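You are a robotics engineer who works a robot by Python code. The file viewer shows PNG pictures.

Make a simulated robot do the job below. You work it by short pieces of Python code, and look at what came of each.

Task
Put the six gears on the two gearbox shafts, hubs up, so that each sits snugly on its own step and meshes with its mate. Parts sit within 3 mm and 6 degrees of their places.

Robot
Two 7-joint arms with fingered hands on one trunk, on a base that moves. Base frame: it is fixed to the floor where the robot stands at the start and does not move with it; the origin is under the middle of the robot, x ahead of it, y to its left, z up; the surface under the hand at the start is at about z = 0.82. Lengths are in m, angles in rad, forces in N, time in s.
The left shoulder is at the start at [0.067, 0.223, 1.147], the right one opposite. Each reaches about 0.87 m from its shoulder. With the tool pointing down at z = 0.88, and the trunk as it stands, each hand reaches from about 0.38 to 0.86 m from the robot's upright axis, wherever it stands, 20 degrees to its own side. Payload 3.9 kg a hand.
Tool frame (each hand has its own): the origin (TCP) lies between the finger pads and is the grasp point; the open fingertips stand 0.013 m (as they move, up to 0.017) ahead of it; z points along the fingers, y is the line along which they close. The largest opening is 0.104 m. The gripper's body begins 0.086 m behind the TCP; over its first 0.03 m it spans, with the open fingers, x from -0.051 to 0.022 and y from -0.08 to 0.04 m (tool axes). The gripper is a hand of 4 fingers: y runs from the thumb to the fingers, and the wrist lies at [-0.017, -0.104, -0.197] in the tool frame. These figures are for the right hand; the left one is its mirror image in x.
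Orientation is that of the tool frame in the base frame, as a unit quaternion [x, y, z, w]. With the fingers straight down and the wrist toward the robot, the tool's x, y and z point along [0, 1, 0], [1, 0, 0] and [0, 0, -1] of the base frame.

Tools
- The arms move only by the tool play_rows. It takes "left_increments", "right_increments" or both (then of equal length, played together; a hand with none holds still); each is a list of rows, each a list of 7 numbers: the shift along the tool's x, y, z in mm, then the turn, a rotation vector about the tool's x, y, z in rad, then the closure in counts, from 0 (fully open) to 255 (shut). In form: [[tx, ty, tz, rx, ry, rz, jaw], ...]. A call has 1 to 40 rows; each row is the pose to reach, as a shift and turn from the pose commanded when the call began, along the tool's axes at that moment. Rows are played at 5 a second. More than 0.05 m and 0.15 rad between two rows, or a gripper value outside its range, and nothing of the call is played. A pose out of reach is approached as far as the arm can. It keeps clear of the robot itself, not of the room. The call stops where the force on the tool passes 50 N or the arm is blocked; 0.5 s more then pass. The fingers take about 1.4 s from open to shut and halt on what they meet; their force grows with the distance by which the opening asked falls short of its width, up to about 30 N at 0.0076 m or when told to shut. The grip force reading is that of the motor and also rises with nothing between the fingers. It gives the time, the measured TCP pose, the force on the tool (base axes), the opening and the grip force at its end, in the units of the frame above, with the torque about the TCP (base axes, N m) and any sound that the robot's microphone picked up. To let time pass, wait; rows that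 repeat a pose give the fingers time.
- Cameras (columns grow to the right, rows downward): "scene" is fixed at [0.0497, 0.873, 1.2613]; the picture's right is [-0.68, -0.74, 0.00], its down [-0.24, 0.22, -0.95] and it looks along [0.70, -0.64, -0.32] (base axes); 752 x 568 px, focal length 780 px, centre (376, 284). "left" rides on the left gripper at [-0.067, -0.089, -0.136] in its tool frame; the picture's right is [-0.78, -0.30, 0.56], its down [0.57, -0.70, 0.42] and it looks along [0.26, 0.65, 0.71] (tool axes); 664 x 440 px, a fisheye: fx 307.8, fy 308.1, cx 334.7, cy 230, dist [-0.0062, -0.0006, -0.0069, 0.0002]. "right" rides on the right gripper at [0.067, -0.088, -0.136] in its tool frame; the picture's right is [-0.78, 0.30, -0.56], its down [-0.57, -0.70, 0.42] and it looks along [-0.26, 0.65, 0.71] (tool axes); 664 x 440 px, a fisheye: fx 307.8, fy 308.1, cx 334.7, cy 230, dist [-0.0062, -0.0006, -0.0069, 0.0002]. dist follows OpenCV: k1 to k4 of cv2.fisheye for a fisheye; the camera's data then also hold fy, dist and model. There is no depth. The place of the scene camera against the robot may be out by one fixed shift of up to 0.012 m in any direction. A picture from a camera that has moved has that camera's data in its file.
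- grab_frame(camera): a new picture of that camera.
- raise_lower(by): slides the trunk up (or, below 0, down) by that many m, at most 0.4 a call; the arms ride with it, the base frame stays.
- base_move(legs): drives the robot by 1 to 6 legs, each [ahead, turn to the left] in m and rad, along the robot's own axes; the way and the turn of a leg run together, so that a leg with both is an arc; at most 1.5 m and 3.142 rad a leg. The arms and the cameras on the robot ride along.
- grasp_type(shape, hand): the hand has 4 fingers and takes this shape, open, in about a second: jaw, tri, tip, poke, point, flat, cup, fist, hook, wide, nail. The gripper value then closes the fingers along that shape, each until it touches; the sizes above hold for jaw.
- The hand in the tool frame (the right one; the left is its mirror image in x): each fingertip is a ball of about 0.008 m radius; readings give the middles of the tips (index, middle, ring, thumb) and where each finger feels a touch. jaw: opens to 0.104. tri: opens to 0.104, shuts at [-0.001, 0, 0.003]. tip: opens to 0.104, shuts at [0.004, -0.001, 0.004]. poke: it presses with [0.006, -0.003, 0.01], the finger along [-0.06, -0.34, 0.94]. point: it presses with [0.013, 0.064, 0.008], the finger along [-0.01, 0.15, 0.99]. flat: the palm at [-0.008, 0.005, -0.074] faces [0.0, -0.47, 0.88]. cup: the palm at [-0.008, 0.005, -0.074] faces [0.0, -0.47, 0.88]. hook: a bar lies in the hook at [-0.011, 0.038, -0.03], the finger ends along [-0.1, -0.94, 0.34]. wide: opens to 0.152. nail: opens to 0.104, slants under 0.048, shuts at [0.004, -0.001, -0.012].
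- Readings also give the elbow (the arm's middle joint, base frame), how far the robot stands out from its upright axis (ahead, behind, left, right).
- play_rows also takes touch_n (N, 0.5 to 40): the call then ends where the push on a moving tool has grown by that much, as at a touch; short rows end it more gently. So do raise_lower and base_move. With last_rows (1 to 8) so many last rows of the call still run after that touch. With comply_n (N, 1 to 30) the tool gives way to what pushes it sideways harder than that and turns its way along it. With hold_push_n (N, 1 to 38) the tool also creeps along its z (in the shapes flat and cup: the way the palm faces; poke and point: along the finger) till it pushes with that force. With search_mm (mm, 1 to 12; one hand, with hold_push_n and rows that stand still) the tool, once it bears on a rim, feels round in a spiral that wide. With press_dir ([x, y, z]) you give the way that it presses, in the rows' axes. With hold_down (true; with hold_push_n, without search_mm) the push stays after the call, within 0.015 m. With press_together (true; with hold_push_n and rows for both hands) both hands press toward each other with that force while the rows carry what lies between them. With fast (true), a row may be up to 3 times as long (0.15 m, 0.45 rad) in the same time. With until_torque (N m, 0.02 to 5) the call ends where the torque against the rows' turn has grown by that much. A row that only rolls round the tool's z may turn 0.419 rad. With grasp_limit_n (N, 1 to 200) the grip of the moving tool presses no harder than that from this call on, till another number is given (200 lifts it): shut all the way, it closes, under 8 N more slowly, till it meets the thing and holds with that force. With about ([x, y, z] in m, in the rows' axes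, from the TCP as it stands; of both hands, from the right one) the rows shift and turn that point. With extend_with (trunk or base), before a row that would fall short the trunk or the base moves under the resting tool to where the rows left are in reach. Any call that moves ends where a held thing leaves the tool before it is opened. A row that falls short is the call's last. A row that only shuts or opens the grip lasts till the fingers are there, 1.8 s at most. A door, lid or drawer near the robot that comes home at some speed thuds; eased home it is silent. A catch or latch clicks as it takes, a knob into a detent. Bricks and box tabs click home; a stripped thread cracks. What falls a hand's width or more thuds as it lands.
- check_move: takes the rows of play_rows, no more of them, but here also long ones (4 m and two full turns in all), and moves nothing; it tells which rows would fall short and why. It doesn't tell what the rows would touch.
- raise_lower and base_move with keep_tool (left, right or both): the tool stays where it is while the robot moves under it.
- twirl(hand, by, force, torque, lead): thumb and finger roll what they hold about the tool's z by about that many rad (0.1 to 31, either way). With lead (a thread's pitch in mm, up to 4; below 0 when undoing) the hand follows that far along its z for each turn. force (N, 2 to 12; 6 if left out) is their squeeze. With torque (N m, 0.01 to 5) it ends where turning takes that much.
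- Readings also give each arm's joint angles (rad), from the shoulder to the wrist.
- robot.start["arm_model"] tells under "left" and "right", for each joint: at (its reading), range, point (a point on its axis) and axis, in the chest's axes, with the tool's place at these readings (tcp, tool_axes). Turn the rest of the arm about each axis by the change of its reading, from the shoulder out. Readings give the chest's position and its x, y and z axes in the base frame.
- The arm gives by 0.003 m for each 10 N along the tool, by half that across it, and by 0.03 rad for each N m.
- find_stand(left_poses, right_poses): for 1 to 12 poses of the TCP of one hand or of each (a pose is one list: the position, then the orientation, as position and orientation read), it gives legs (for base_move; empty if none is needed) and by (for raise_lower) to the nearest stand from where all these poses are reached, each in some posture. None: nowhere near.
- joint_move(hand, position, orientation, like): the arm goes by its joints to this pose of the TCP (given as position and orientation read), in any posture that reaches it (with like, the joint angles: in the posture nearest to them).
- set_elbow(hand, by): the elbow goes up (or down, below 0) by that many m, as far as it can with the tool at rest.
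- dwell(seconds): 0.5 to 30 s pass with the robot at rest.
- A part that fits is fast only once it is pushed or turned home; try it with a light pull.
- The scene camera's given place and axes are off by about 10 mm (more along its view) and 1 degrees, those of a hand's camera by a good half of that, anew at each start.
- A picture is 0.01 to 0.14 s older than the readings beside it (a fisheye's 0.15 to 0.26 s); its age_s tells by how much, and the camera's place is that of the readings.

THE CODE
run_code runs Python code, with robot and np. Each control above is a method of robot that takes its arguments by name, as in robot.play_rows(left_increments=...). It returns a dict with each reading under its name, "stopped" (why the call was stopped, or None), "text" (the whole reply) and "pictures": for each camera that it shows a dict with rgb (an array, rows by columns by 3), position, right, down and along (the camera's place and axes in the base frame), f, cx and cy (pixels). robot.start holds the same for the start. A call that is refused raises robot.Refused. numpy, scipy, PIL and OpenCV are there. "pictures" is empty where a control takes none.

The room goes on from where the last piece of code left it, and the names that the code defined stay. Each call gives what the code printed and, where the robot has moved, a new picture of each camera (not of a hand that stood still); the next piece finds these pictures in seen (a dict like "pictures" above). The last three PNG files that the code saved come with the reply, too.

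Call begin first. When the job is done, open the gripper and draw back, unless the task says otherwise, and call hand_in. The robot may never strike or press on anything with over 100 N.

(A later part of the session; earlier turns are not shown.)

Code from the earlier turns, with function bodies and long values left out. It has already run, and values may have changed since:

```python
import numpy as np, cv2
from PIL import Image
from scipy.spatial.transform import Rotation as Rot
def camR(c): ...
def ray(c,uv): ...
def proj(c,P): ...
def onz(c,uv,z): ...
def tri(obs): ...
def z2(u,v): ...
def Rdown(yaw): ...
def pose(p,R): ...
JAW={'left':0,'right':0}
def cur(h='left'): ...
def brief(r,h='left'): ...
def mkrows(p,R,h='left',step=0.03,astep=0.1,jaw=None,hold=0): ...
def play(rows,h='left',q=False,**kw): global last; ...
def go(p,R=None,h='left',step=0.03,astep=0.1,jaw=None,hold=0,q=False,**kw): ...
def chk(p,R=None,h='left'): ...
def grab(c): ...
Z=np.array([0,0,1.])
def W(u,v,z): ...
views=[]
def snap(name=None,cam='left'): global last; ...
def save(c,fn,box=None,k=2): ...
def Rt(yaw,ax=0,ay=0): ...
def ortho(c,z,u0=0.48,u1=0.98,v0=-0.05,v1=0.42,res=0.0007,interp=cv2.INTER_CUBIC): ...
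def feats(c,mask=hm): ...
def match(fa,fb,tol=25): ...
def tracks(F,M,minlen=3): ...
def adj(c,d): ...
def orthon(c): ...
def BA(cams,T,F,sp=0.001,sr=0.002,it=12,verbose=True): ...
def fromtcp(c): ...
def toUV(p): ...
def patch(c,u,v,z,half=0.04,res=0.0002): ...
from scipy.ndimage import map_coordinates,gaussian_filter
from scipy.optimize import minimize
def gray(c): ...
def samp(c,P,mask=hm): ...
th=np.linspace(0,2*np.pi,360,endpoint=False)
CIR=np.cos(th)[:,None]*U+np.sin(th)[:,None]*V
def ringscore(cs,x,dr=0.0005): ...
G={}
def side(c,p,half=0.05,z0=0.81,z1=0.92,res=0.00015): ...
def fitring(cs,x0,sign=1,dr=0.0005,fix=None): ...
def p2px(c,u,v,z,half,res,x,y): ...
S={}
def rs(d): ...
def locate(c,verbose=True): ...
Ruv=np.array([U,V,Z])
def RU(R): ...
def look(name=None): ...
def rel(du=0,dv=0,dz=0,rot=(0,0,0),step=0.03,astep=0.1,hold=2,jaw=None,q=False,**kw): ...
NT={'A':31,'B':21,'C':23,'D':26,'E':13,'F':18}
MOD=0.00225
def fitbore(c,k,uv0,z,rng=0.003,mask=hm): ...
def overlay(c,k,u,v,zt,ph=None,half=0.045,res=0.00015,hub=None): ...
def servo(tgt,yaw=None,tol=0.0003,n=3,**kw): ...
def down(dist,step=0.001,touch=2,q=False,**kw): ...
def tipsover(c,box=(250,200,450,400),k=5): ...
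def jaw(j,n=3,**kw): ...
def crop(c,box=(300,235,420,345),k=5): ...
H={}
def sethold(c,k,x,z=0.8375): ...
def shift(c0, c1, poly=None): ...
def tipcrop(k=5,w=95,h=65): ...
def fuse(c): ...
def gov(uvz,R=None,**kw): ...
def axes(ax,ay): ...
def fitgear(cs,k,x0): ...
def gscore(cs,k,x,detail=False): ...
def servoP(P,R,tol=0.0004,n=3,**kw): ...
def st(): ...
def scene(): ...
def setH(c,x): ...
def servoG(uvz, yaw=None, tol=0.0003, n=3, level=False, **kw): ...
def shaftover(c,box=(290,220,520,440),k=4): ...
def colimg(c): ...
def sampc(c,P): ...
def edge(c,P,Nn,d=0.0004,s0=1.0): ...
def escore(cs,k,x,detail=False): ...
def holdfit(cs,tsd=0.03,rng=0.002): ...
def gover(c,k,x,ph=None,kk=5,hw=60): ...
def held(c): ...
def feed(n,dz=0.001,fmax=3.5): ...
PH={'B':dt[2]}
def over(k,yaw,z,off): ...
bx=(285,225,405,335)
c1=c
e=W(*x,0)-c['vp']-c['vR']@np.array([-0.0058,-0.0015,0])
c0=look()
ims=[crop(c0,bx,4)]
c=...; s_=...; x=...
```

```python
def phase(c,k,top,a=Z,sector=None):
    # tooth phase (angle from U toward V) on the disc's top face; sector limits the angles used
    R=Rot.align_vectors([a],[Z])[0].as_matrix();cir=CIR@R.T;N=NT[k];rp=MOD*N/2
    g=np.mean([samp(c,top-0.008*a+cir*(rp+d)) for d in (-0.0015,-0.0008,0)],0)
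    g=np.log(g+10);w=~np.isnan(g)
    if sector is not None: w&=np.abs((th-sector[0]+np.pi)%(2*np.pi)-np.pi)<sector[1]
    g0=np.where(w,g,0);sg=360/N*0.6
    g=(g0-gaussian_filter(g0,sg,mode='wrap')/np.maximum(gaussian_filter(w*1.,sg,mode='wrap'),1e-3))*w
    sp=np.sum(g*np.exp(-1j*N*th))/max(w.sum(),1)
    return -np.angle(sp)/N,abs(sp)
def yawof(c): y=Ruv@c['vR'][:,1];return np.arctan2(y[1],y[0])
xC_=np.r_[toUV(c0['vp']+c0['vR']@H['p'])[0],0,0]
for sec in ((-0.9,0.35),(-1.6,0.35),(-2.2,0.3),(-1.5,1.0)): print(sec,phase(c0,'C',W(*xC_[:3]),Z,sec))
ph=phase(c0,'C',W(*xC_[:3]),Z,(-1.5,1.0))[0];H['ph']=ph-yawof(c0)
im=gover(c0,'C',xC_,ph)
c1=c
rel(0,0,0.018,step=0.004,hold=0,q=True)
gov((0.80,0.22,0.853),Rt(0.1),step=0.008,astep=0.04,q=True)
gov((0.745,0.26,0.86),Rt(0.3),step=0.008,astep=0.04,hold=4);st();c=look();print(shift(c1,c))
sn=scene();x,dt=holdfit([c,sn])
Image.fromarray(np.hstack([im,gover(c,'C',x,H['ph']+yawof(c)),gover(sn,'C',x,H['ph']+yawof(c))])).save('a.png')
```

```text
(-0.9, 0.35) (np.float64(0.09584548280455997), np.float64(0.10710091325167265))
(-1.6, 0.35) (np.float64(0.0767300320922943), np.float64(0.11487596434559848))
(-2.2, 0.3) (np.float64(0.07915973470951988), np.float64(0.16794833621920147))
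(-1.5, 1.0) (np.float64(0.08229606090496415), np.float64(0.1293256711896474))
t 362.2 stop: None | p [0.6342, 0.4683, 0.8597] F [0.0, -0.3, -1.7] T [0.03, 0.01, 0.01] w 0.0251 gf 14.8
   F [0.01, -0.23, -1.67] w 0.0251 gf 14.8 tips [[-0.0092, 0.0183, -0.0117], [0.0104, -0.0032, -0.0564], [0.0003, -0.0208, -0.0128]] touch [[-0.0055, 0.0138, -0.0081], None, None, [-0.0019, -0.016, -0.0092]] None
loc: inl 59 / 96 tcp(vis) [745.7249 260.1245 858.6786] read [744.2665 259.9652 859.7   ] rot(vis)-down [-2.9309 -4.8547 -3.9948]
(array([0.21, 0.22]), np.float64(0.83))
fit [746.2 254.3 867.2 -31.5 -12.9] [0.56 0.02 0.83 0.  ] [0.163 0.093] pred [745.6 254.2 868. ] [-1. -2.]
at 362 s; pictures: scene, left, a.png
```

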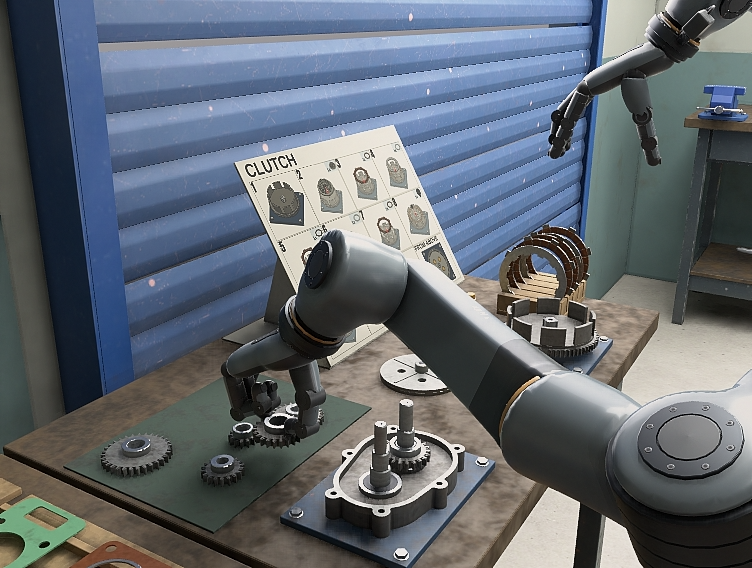

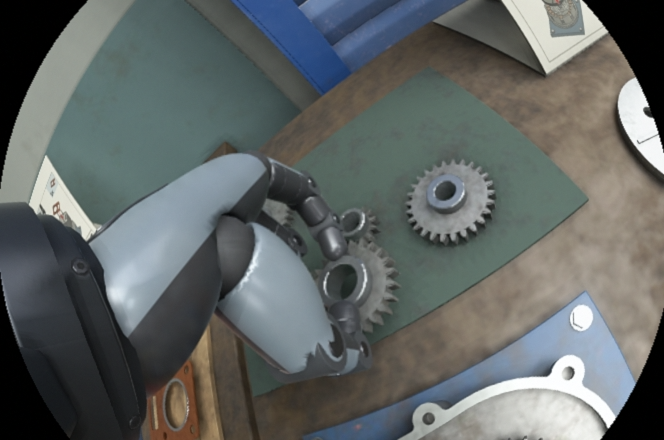

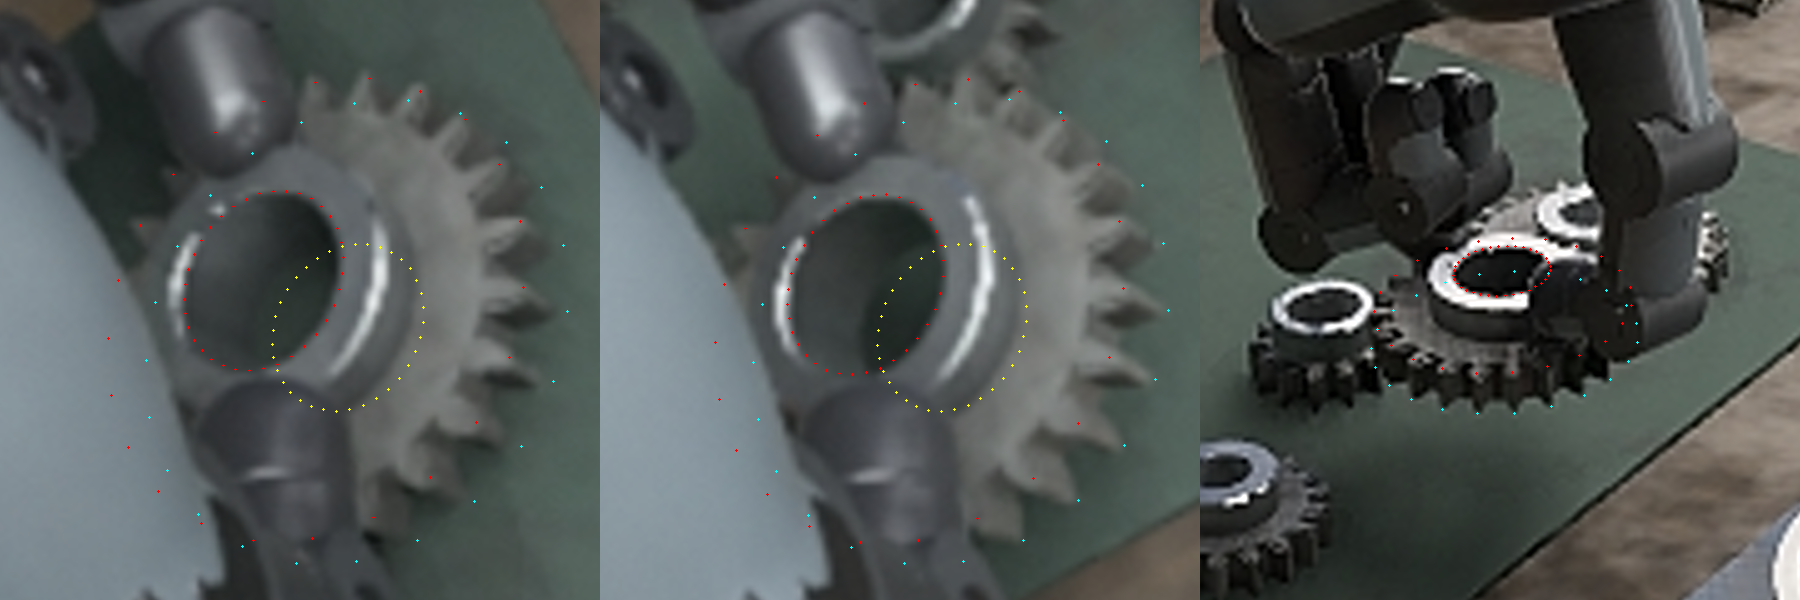

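```python
setH(c,np.r_[x[:3],0.0,0.0])
cB_=[v for v in views if abs(toUV(v['tp'])[0][0]-0.6469)<0.001 and abs(v['tp'][2]-0.9612)<0.001][-1];cB_=locate(cB_)
print('B phase',phase(cB_,'B',W(*S['S2'][:2],0.8635)),phase(cB_,'B',W(*S['S2'][:2],0.8635),Z,(2.4,0.8)))
PH['B']=phase(cB_,'B',W(*S['S2'][:2],0.8635))[0]
S['S1'][:2]=(0.6132,0.2728);S['S2'][:2]=(0.6117,0.2233)
psi=np.arctan2(S['S1'][1]-S['S2'][1],S['S1'][0]-S['S2'][0])
def meshyaw(k,mate,near=0.0):
    # tool yaw (from U) that puts held gear k on S1 in mesh with its mate on S2
    a=(psi-PH[mate])*NT[mate]/(2*np.pi);N=NT[k];p=2*np.pi/N
    ph=psi+np.pi-(0.5-a)*p;y=ph-H['ph'];return near+(y-near+p/2)%p-p/2
yw=meshyaw('C','B');print('yaw',yw)
gov((0.73,0.265,0.935),Rt(0.3+yw),step=0.008,astep=0.04,q=True)
gov((S['S1'][0],S['S1'][1]+0.006,0.935),Rt(0.3+yw),step=0.008,astep=0.04,hold=4);st()
c=look();print(shift(H['ref'],c),yawof(c))
c=servoG([*S['S1'][:2],0.916],n=2);sn=scene();x,dt=holdfit([c,sn])
Image.fromarray(shaftover(c)).save('a.png')
Image.fromarray(np.hstack([gover(c,'C',x,H['ph']+yawof(c)),gover(sn,'C',x,H['ph']+yawof(c))])).save('b.png')
```

```text
in hand [-5.8255  0.4917 -8.4805] [  -2.9212    4.8605 -999.9839]
loc: inl 277 / 295 tcp(vis) [644.9766 290.9575 960.8269] read [646.9266 291.1227 961.2   ] rot(vis)-down [-2.2165  5.0519  4.621 ]
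B phase (np.float64(0.03606652017165307), np.float64(0.13636466734735025)) (np.float64(0.03292035146283309), np.float64(0.2455786007811332))
yaw 0.09667464039632706
t 368.6 stop: None | p [0.5051, 0.4482, 0.9348] F [-0.3, -0.8, -2.7] T [0.02, 0.03, -0.02] w 0.025 gf 14.5
   F [-0.12, -0.22, -1.41] w 0.025 gf 14.5 tips [[-0.0092, 0.0183, -0.0117], [0.0104, -0.0032, -0.0564], [0.0003, -0.0208, -0.0128]] touch [[-0.006, 0.0142, -0.0084], None, None, [-0.002, -0.0154, -0.0085]] None
loc: inl 188 / 228 tcp(vis) [614.8487 279.0586 934.549 ] read [614.9926 278.9146 934.8   ] rot(vis)-down [ 2.2165  0.8773 98.837 ]
(array([0.28, 0.13]), np.float64(0.63)) 0.09883792232122343
loc: inl 190 / 252 tcp(vis) [611.4859 278.5257 924.5433] read [612.1156 277.397  924.8   ] rot(vis)-down [ 1.9515 -0.1368 98.9319]
   gear bottom [612.4638 272.8351 916.013 ] axis [  5.0851  -4.3819 999.9775]
fit [612.5 272.9 932.2 -29.9 -15.1] [0.44 0.09 0.96 0.  ] [ 0.139 -0.081] pred [612.6 272.8 933. ] [4. 5.]
at 371 s; pictures: scene, left, a.png, b.png
```

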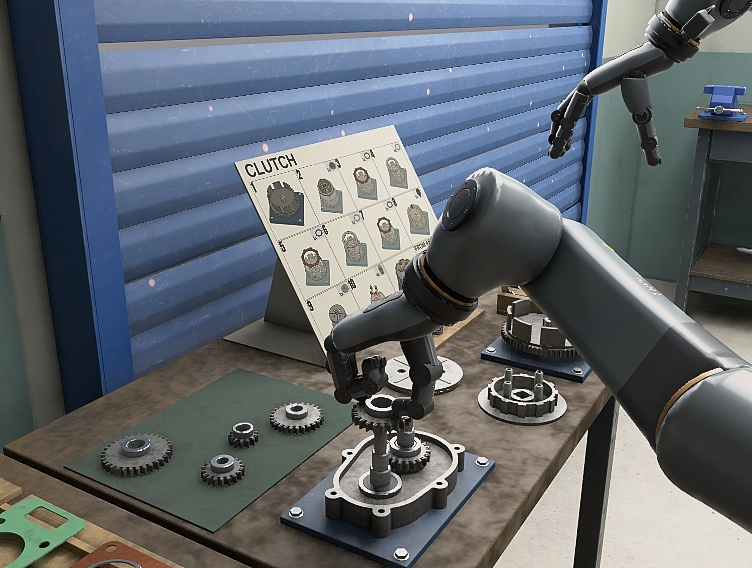

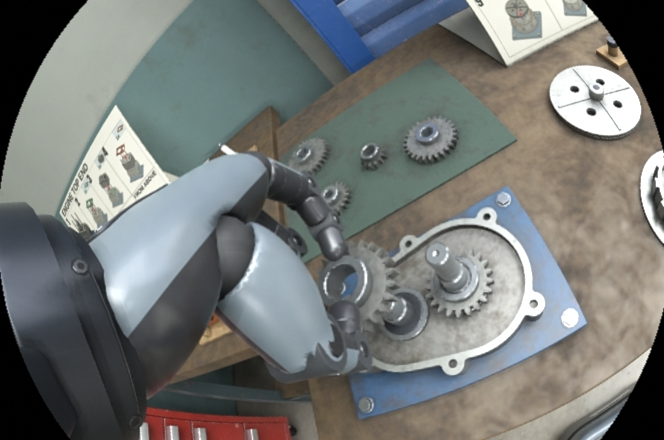

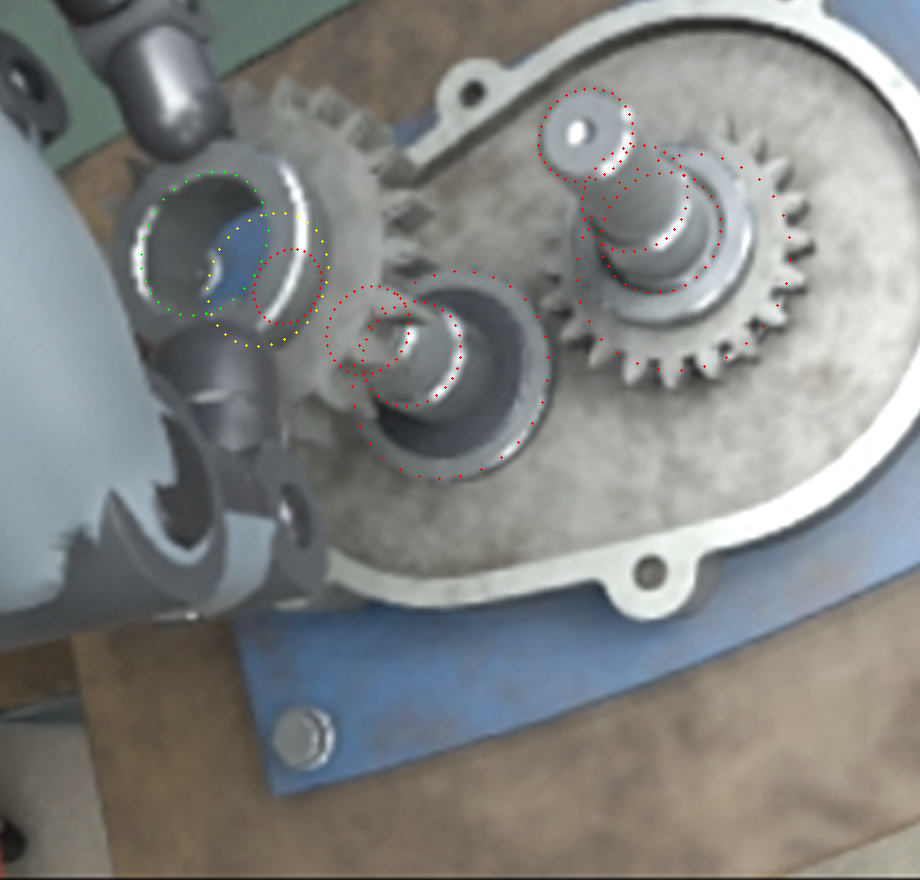

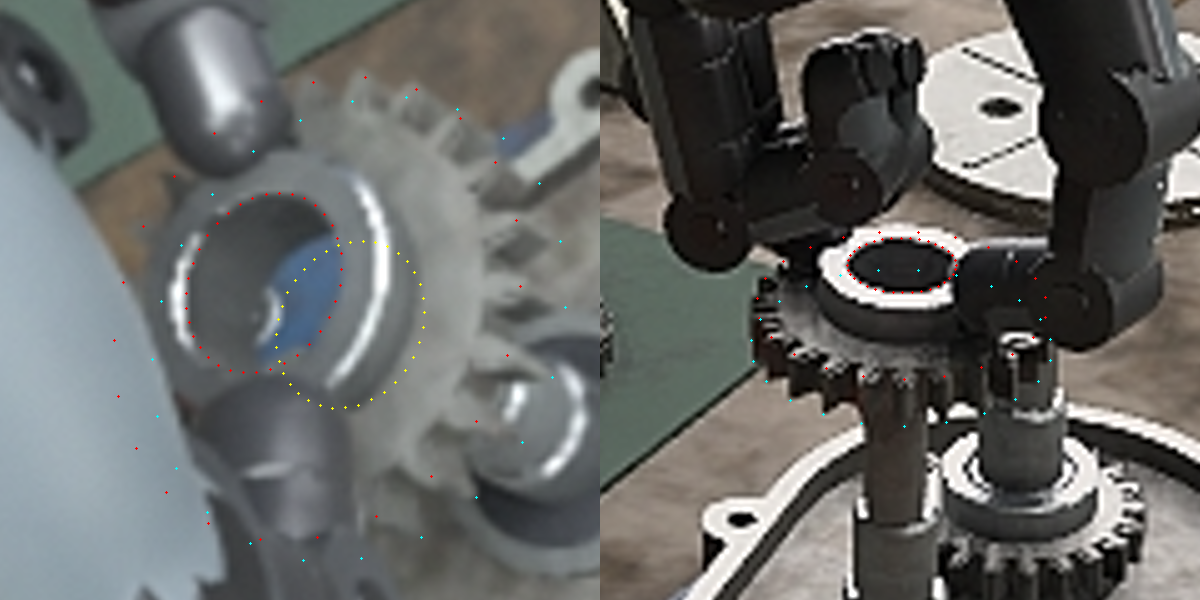

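```python
rel(0.0008,0,0,hold=1,q=True)
down(0.022,0.002,2);rel(hold=3,q=True);st()
c=look();sn=scene();x,dt=holdfit([c,sn]);print(held(c))
def sview(sn,k=8,box=(345,385,445,500)):
    x0,y0,x1,y1=box;im=cv2.warpAffine(sn['rgb'],np.array([[k,0,-x0*k],[0,k,-y0*k]],float),((x1-x0)*k,(y1-y0)*k),flags=cv2.INTER_CUBIC)
    im=(255*(im/255.)**0.7).astype(np.uint8)
    for s_,r_ in (('S1',0.0058),('S2',0.0069)):
        for p in proj(sn,W(S[s_][0],S[s_][1],0.9095)+CIR[::20]*r_): cv2.circle(im,tuple(map(int,((p-(x0,y0))*k).round())),1,(255,0,0),-1)
    return im
Image.fromarray(np.hstack([shaftover(c,(290,210,520,440)),sview(sn)])).save('a.png')
```

```text
t 373.7 stop: None | p [0.5028, 0.4484, 0.9033] F [0.1, -0.5, -1.6] T [-0.01, 0.01, -0.01] w 0.0246 gf 15.4
   F [0.16, 0.06, -1.71] w 0.024 gf 14.8 tips [[-0.0092, 0.0183, -0.0117], [0.0104, -0.0032, -0.0564], [-0.0008, -0.0219, -0.0131]] touch [[-0.0048, 0.0144, -0.0062], None, None, [-0.0011, -0.016, -0.0061]] None
loc: inl 192 / 229 tcp(vis) [612.7883 278.2278 903.4035] read [612.8249 279.6898 903.2   ] rot(vis)-down [ 2.1384  0.1343 98.7561]
fit [613.6 271.7 909.5 -10.  -35.2] [0.52 0.2  0.86 0.  ] [ 0.093 -0.052] pred [613.9 272.5 911.9] [5. 5.]
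(array([0.6139, 0.2725, 0.9119]), array([0.6138, 0.2725, 0.8949]), array([ 0.0054, -0.0046,  1.    ]))
at 375 s; pictures: scene, left, a.png
```

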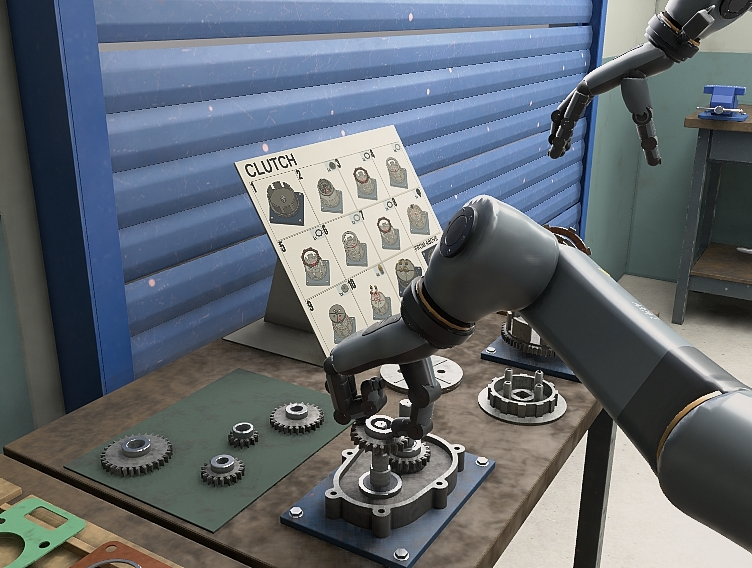

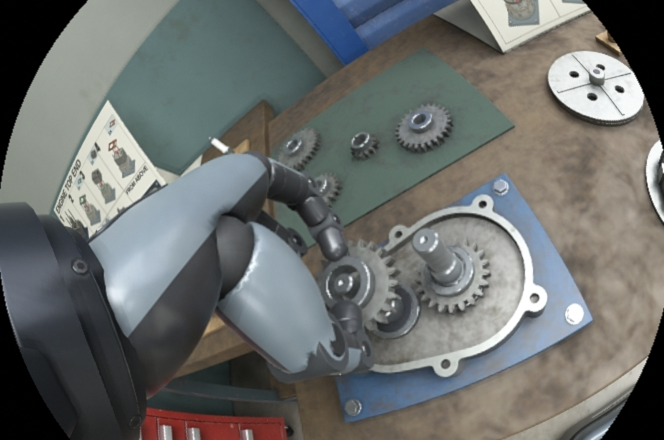

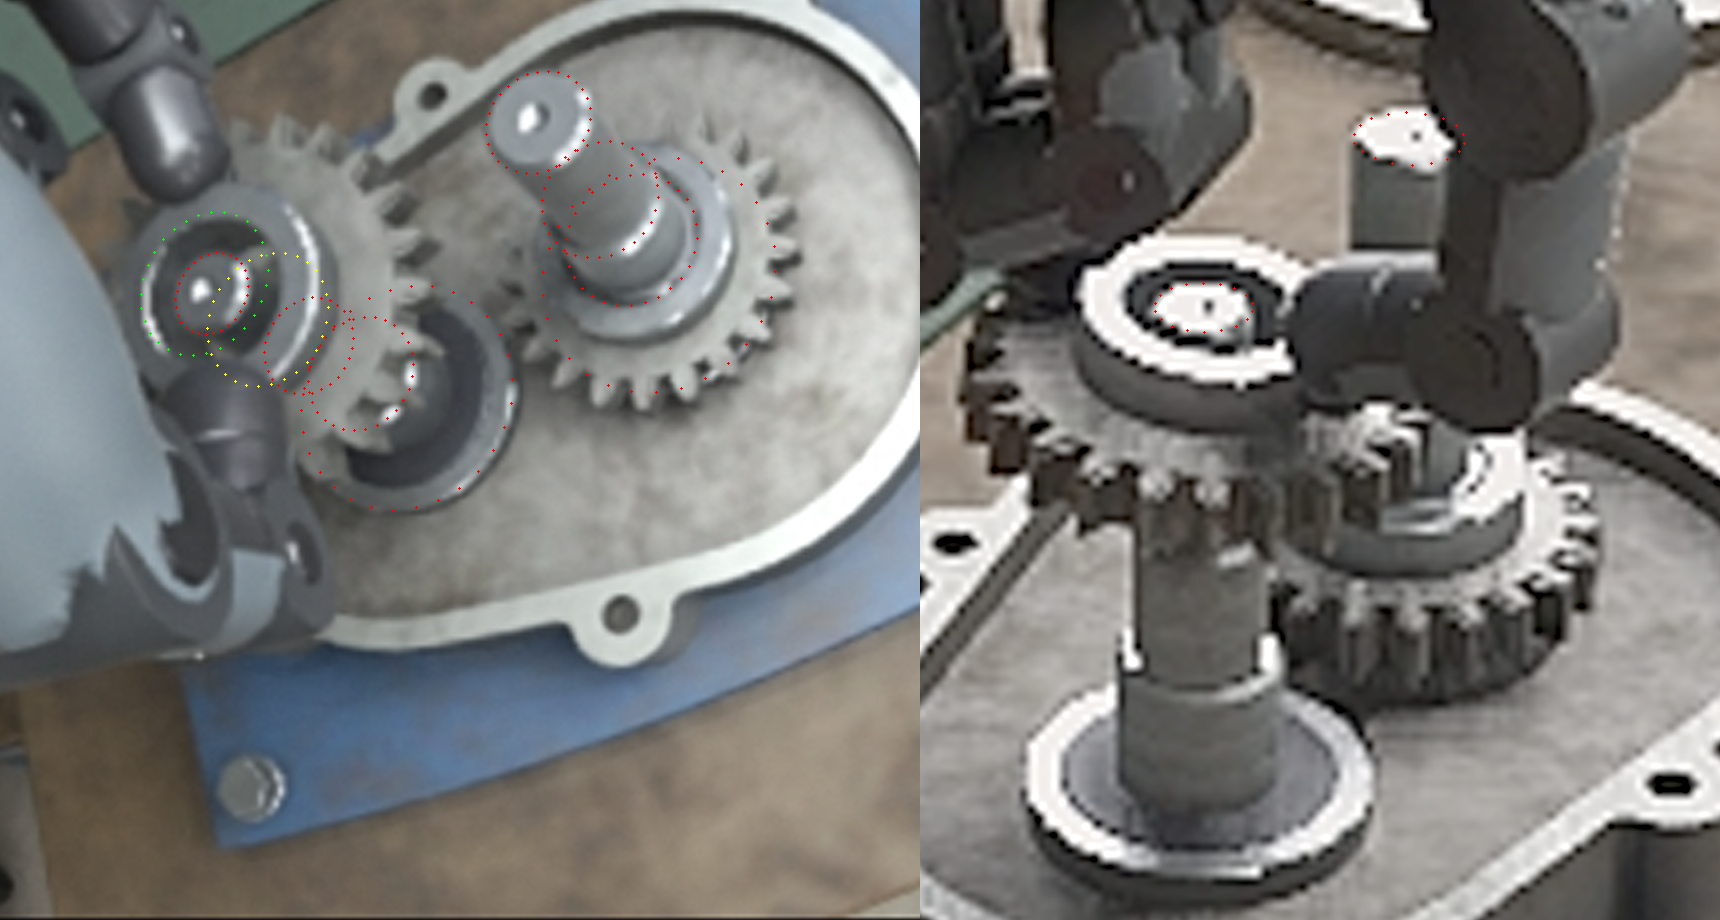

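```python
def holdfit2(cs,tilts=((0,0),(0,-0.12),(0,0.12),(0.1,0),(-0.1,0)),dzs=(0,-0.002)):
    c=cs[0];t,b,a=held(c);k=H['k'];res=[];sc_=np.array([1000,1000,1000,40,40])
    f=lambda x:escore(cs,k,x)+2.0*gscore(cs,k,x,True)[1]
    for t0 in tilts:
        for dz in dzs:
            x0=np.array([t[0],t[1],t[2]+dz,-a[1]+t0[0],a[0]+t0[1]])*sc_
            o=minimize(lambda x:-f(x/sc_),x0,method='Nelder-Mead',options=dict(initial_simplex=np.vstack([x0,x0+np.eye(5)*0.8]),xatol=0.03,fatol=1e-3))
            res.append((-o.fun,o.x/sc_))
    res.sort(key=lambda r:-r[0])
    for r_ in res[:3]: print('  ',round(r_[0],3),(r_[1]*1000).round(1))
    x=res[0][1];return x,gscore(cs,k,x,True)
x,dt=holdfit2([c,sn])
Image.fromarray(np.hstack([gover(c,'C',x,dt[2],7,55),gover(sn,'C',x,dt[2],10,38)[:760].repeat(1,0) if False else cv2.resize(gover(sn,'C',x,dt[2],10,38),(770,770))])).save('b.png')
```

```text
2.085 [ 613.3  271.8  909.3  -45.2 -130.5]
   2.06 [ 613.   271.8  909.4  -22.7 -143.2]
   1.678 [613.5 271.7 909.7  54.5 -15.3]
at 375 s; pictures: b.png
```

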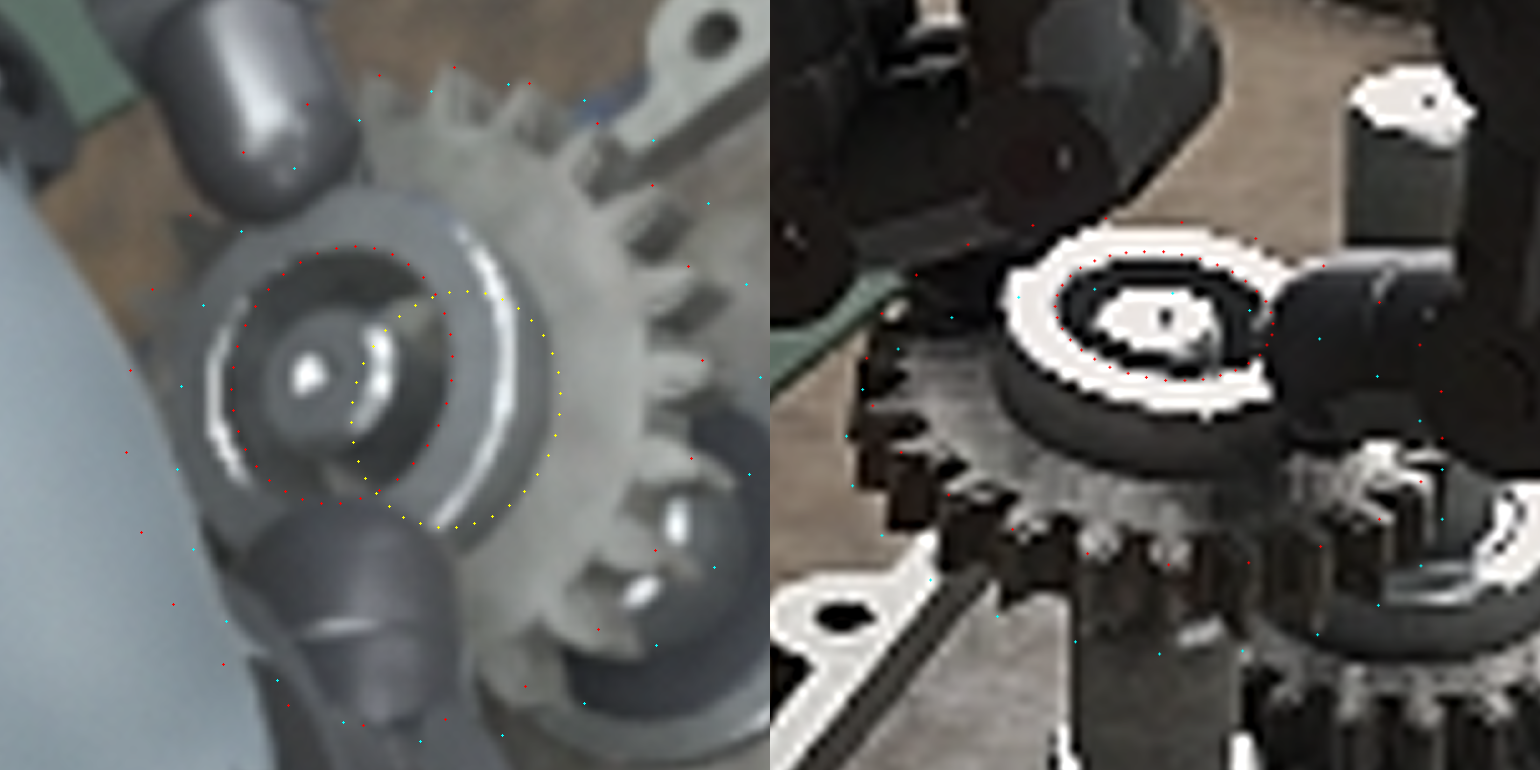

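```python
BIAS=np.array([-0.028,-0.018])
def level(x,gain=1.0,tgt=None):
    # turn the hand about the gear's middle so that its axis is upright; optionally shift its middle to tgt (u,v)
    c=H['ref'];t,b,a=held(c);mid=(t+b)/2;rot=np.array([a[1],-a[0],0])*gain
    p=toUV(c['vp'])[0];d=Rot.from_rotvec(rot).apply(p-mid)+mid-p
    if tgt is not None: d[:2]+=np.array(tgt)-mid[:2]
    rel(*d,rot=rot,astep=0.025,step=0.002,hold=4,q=True);st()
setH(c,np.r_[0.6132,0.2718,0.9093,-0.005,-0.115])
level(x,1.0,S['S1'][:2])
c=look();sn=scene();print(held(c));x,dt=holdfit2([c,sn],tilts=((0,0),(-0.03,-0.05),(-0.03,0.03)),dzs=(0,-0.001))
Image.fromarray(np.hstack([shaftover(c,(290,210,520,440)),sview(sn)])).save('a.png')
```

```text
in hand [-6.4244 -0.2242 -5.9103] [  18.4055 -113.7236 -993.3419]
   F [-0.07, -0.25, -1.26] w 0.024 gf 15.5 tips [[-0.0092, 0.0183, -0.0117], [0.0104, -0.0032, -0.0564], [-0.0008, -0.0219, -0.0131]] touch [[-0.0049, 0.0145, -0.0052], None, None, [-0.0014, -0.0165, -0.0059]] None
loc: inl 179 / 227 tcp(vis) [611.9194 278.6906 902.783 ] read [612.1541 278.5365 902.8   ] rot(vis)-down [  7.861  112.2829  98.2503]
(array([0.613 , 0.2723, 0.9086]), array([0.613 , 0.2722, 0.8916]), array([-0.0028,  0.0048,  1.    ]))
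   1.977 [613.3 272.2 908.3 -42.1  -1.8]
   1.976 [613.3 272.2 908.4 -40.5  -2. ]
   1.976 [613.3 272.3 908.4 -35.4   2.7]
at 376 s; pictures: scene, left, a.png
```

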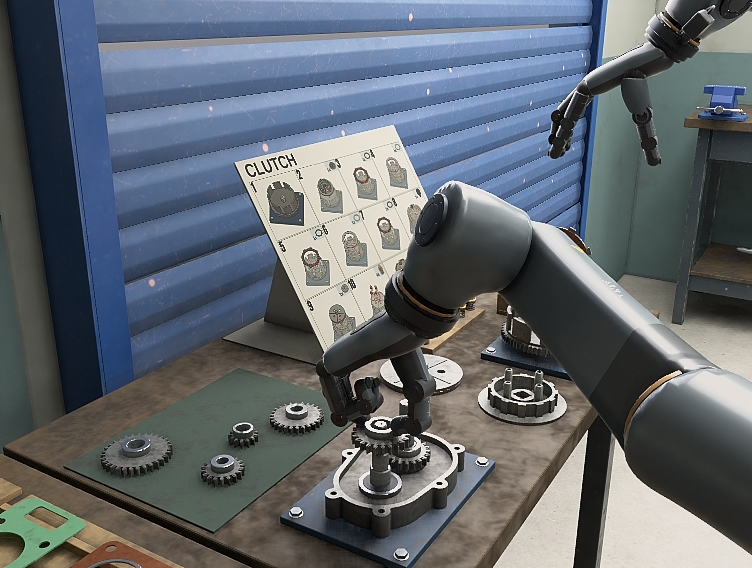

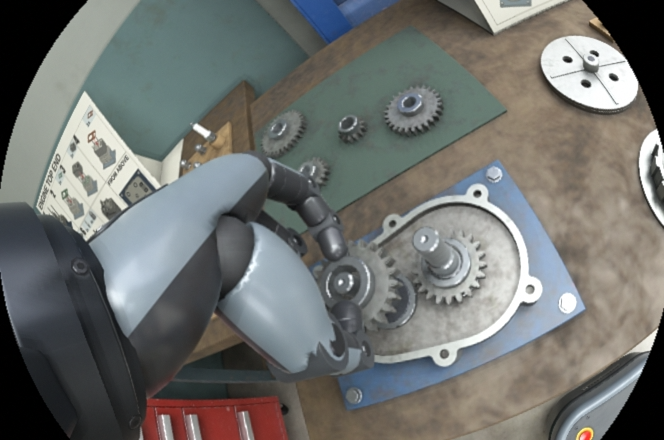

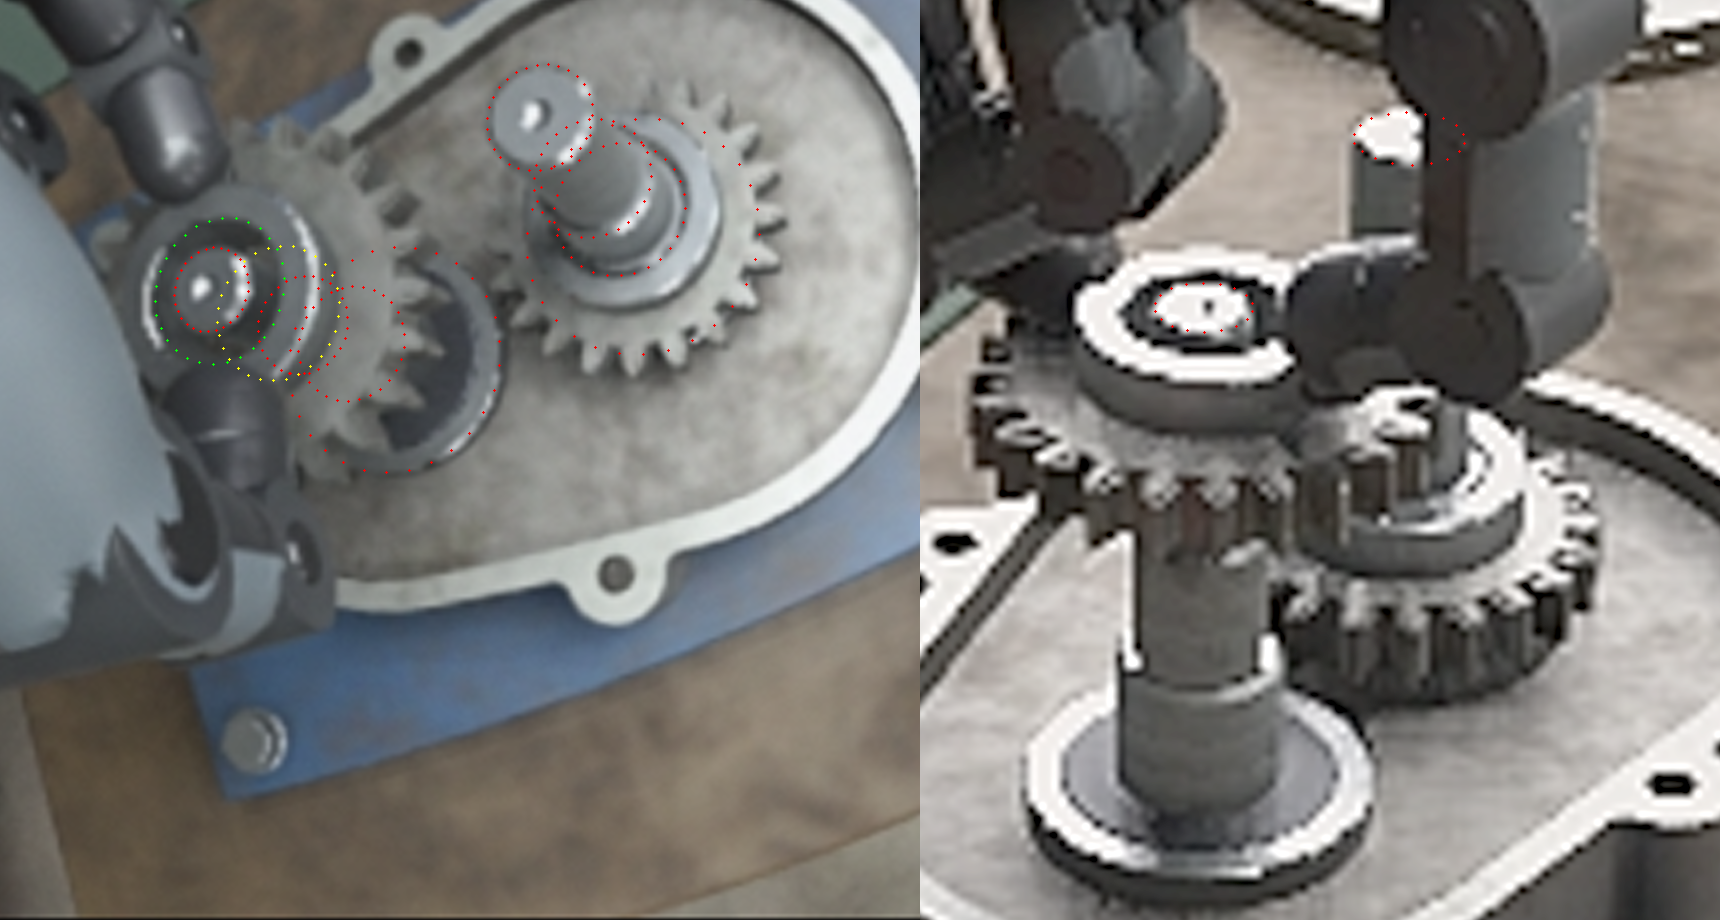

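```python
setH(c,np.r_[x[:3],-0.005,0.005])
for sec in ((-0.9,0.35),(-1.6,0.35),(-2.2,0.3),(-1.5,1.0)): print(sec,phase(c,'C',W(*x[:3]),Z,sec))
print('expected',(H['ph']+yawof(c)+np.pi/23)%(2*np.pi/23)-np.pi/23,'B',phase(c,'B',W(*S['S2'][:2],0.8635),Z,(-2.0,1.0)))
def vdown(dist,step=0.001,touch=2,q=False):
    p0,R0=cur();d=R0.T@np.array([0,0,-dist]);n=int(round(dist/step))
    return play([list(map(float,d*1000*i/n))+[0,0,0,JAW['left']] for i in range(1,n+1)],touch_n=touch,q=q)
rel(0,0.0004,0,hold=1,q=True)
vdown(0.023,0.0015,2);rel(hold=3,q=True);st()
c=look();print(held(c),shift(H['ref'],c));sn=scene()
Image.fromarray(np.hstack([shaftover(c,(290,210,520,440)),sview(sn)])).save('a.png')
```

```text
in hand [-6.5326  0.1305 -5.7034] [  17.8256 -106.0413 -994.2019]
(-0.9, 0.35) (np.float64(-0.023358637433697114), np.float64(0.054734680391853696))
(-1.6, 0.35) (np.float64(-0.055327740684438916), np.float64(0.1348136140531592))
(-2.2, 0.3) (np.float64(-0.06319553477402975), np.float64(0.11416323945229734))
(-1.5, 1.0) (np.float64(-0.05277148211827412), np.float64(0.09702631000428022))
expected -0.0884536189617951 B (np.float64(0.06751747730096601), np.float64(0.1684454971482143))
t 380.2 stop: None | p [0.5016, 0.4485, 0.8806] F [0.7, -0.4, -0.8] T [-0.01, 0.02, 0.01] w 0.024 gf 15.1
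   F [0.02, 0.13, -1.21] w 0.024 gf 14.7 tips [[-0.0092, 0.0183, -0.0117], [0.0104, -0.0032, -0.0564], [0.0001, -0.0224, -0.0118]] touch [[-0.0049, 0.0147, -0.0055], None, None, [-0.002, -0.0172, -0.0054]] None
loc: inl 158 / 206 tcp(vis) [611.9869 279.6569 880.5308] read [611.8331 280.2059 880.8   ] rot(vis)-down [  7.6176 111.7993  98.8274]
(array([0.6134, 0.2732, 0.8861]), array([0.6133, 0.2731, 0.8691]), array([0.0045, 0.0052, 1.    ])) (array([-0.49,  0.23]), np.float64(0.5))
at 381 s; pictures: scene, left, a.png
```

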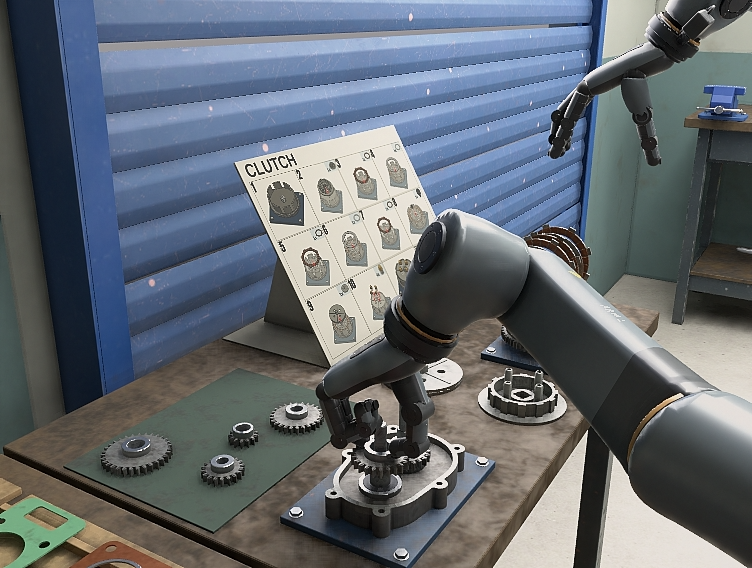

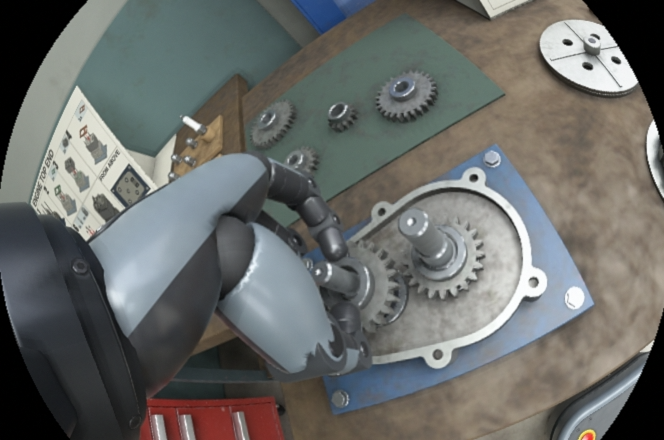

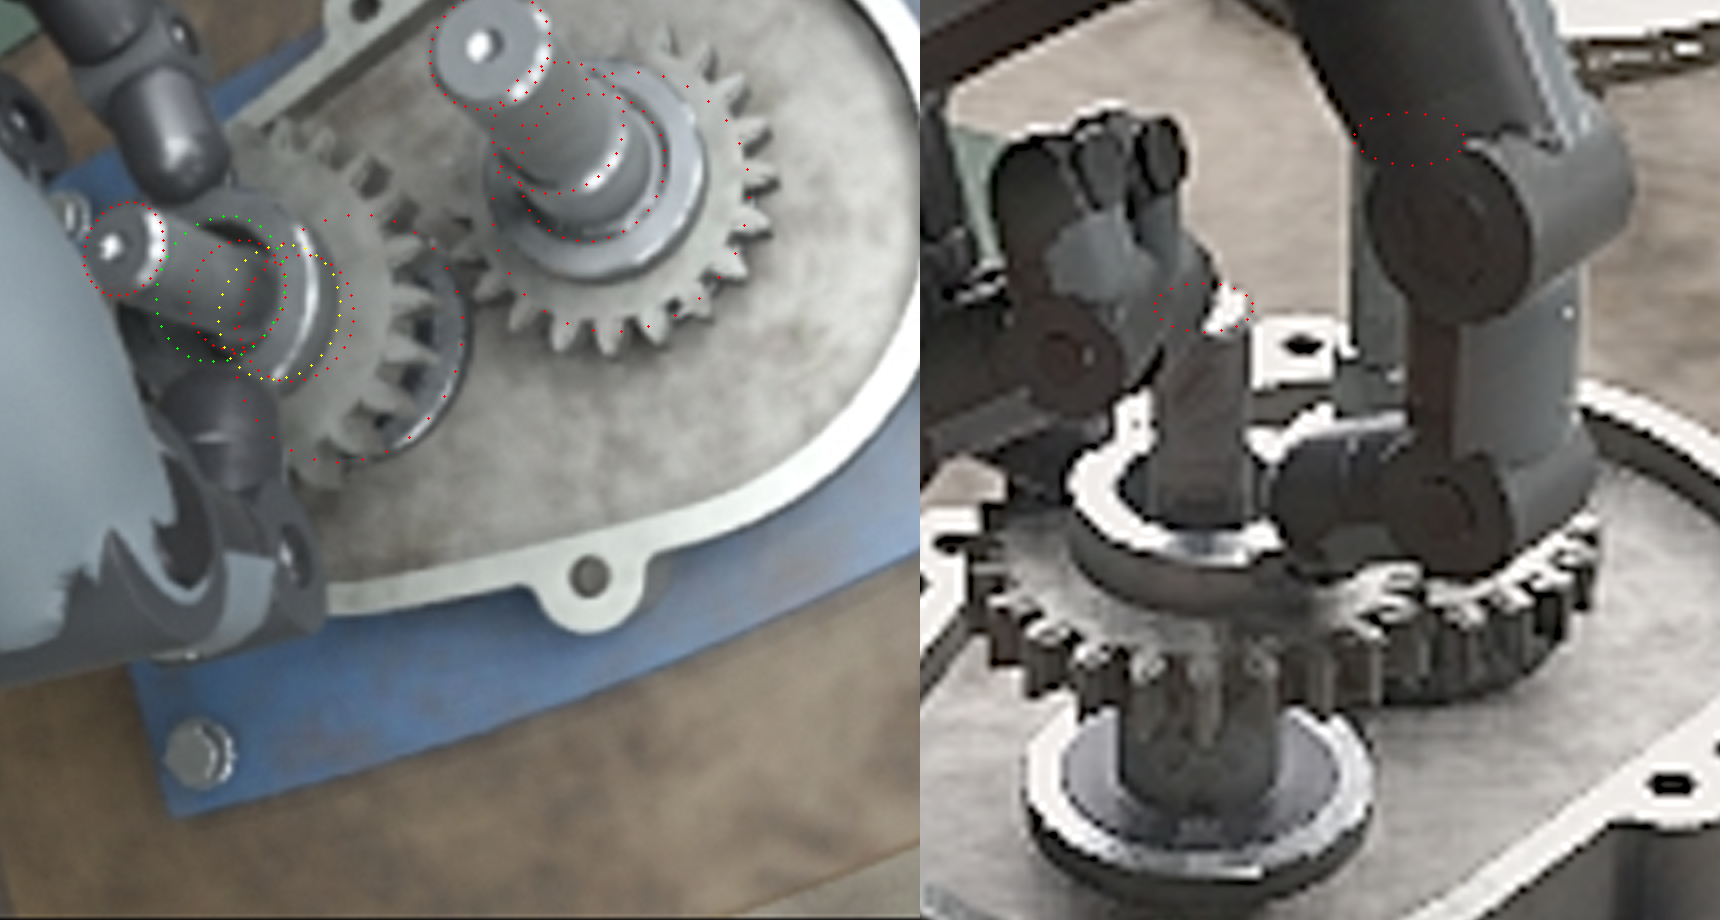

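```python
rel(-0.0002,-0.0003,0,hold=1,q=True)
c=feed(24,fmax=2.0);st();sn=scene()
Image.fromarray(np.hstack([shaftover(c,(290,210,520,440)),sview(sn)])).save('a.png')
```

```text
F [ 0.1  0.2 -1.4] bot [613.2 273.  868.1] T [0.05, 0.02, 0.01] None
F [ 0.1  0.3 -1.1] bot [612.7 272.7 866.8] T [0.04, -0.01, 0.0] None
F [-0.1  0.  -1.4] bot [612.9 272.8 865.9] T [0.0, -0.01, 0.02] None
F [-0.2 -0.2 -1.2] bot [613.1 272.9 865.1] T [0.05, -0.03, 0.01] None
F [ 0.2  0.1 -1.6] bot [612.7 272.6 863.7] T [0.02, 0.03, -0.02] None
F [-0.3 -0.  -1.3] bot [612.9 272.7 862.9] T [0.02, 0.0, -0.01] None
F [-0.1 -0.  -1.4] bot [612.8 272.7 862. ] T [-0.01, 0.05, 0.0] None
F [ 0.1 -0.1 -1.3] bot [613.  272.7 861.3] T [-0.03, 0.0, 0.01] None
F [ 0.9 -0.3 -1.1] bot [613.5 272.6 859.5] T [0.03, 0.0, 0.03] None
F [ 1.3 -0.8 -1.3] bot [613.3 272.5 858.4] T [0.01, 0.01, 0.01] None
F [ 1.4 -1.3 -0.9] bot [613.3 272.7 858.1] T [-0.02, 0.0, 0.02] None
F [ 1.8 -1.  -1. ] bot [613.3 272.6 856.7] T [0.02, 0.02, 0.01] None
   F [1.96, -0.4, -1.0] w 0.0241 gf 15.1 tips [[-0.0092, 0.0183, -0.0117], [0.0104, -0.0032, -0.0564], [-0.0006, -0.0217, -0.0126]] touch [[-0.0054, 0.0136, -0.0059], None, None, [-0.0006, -0.0162, -0.005]] None
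at 395 s; pictures: scene, left, a.png
```

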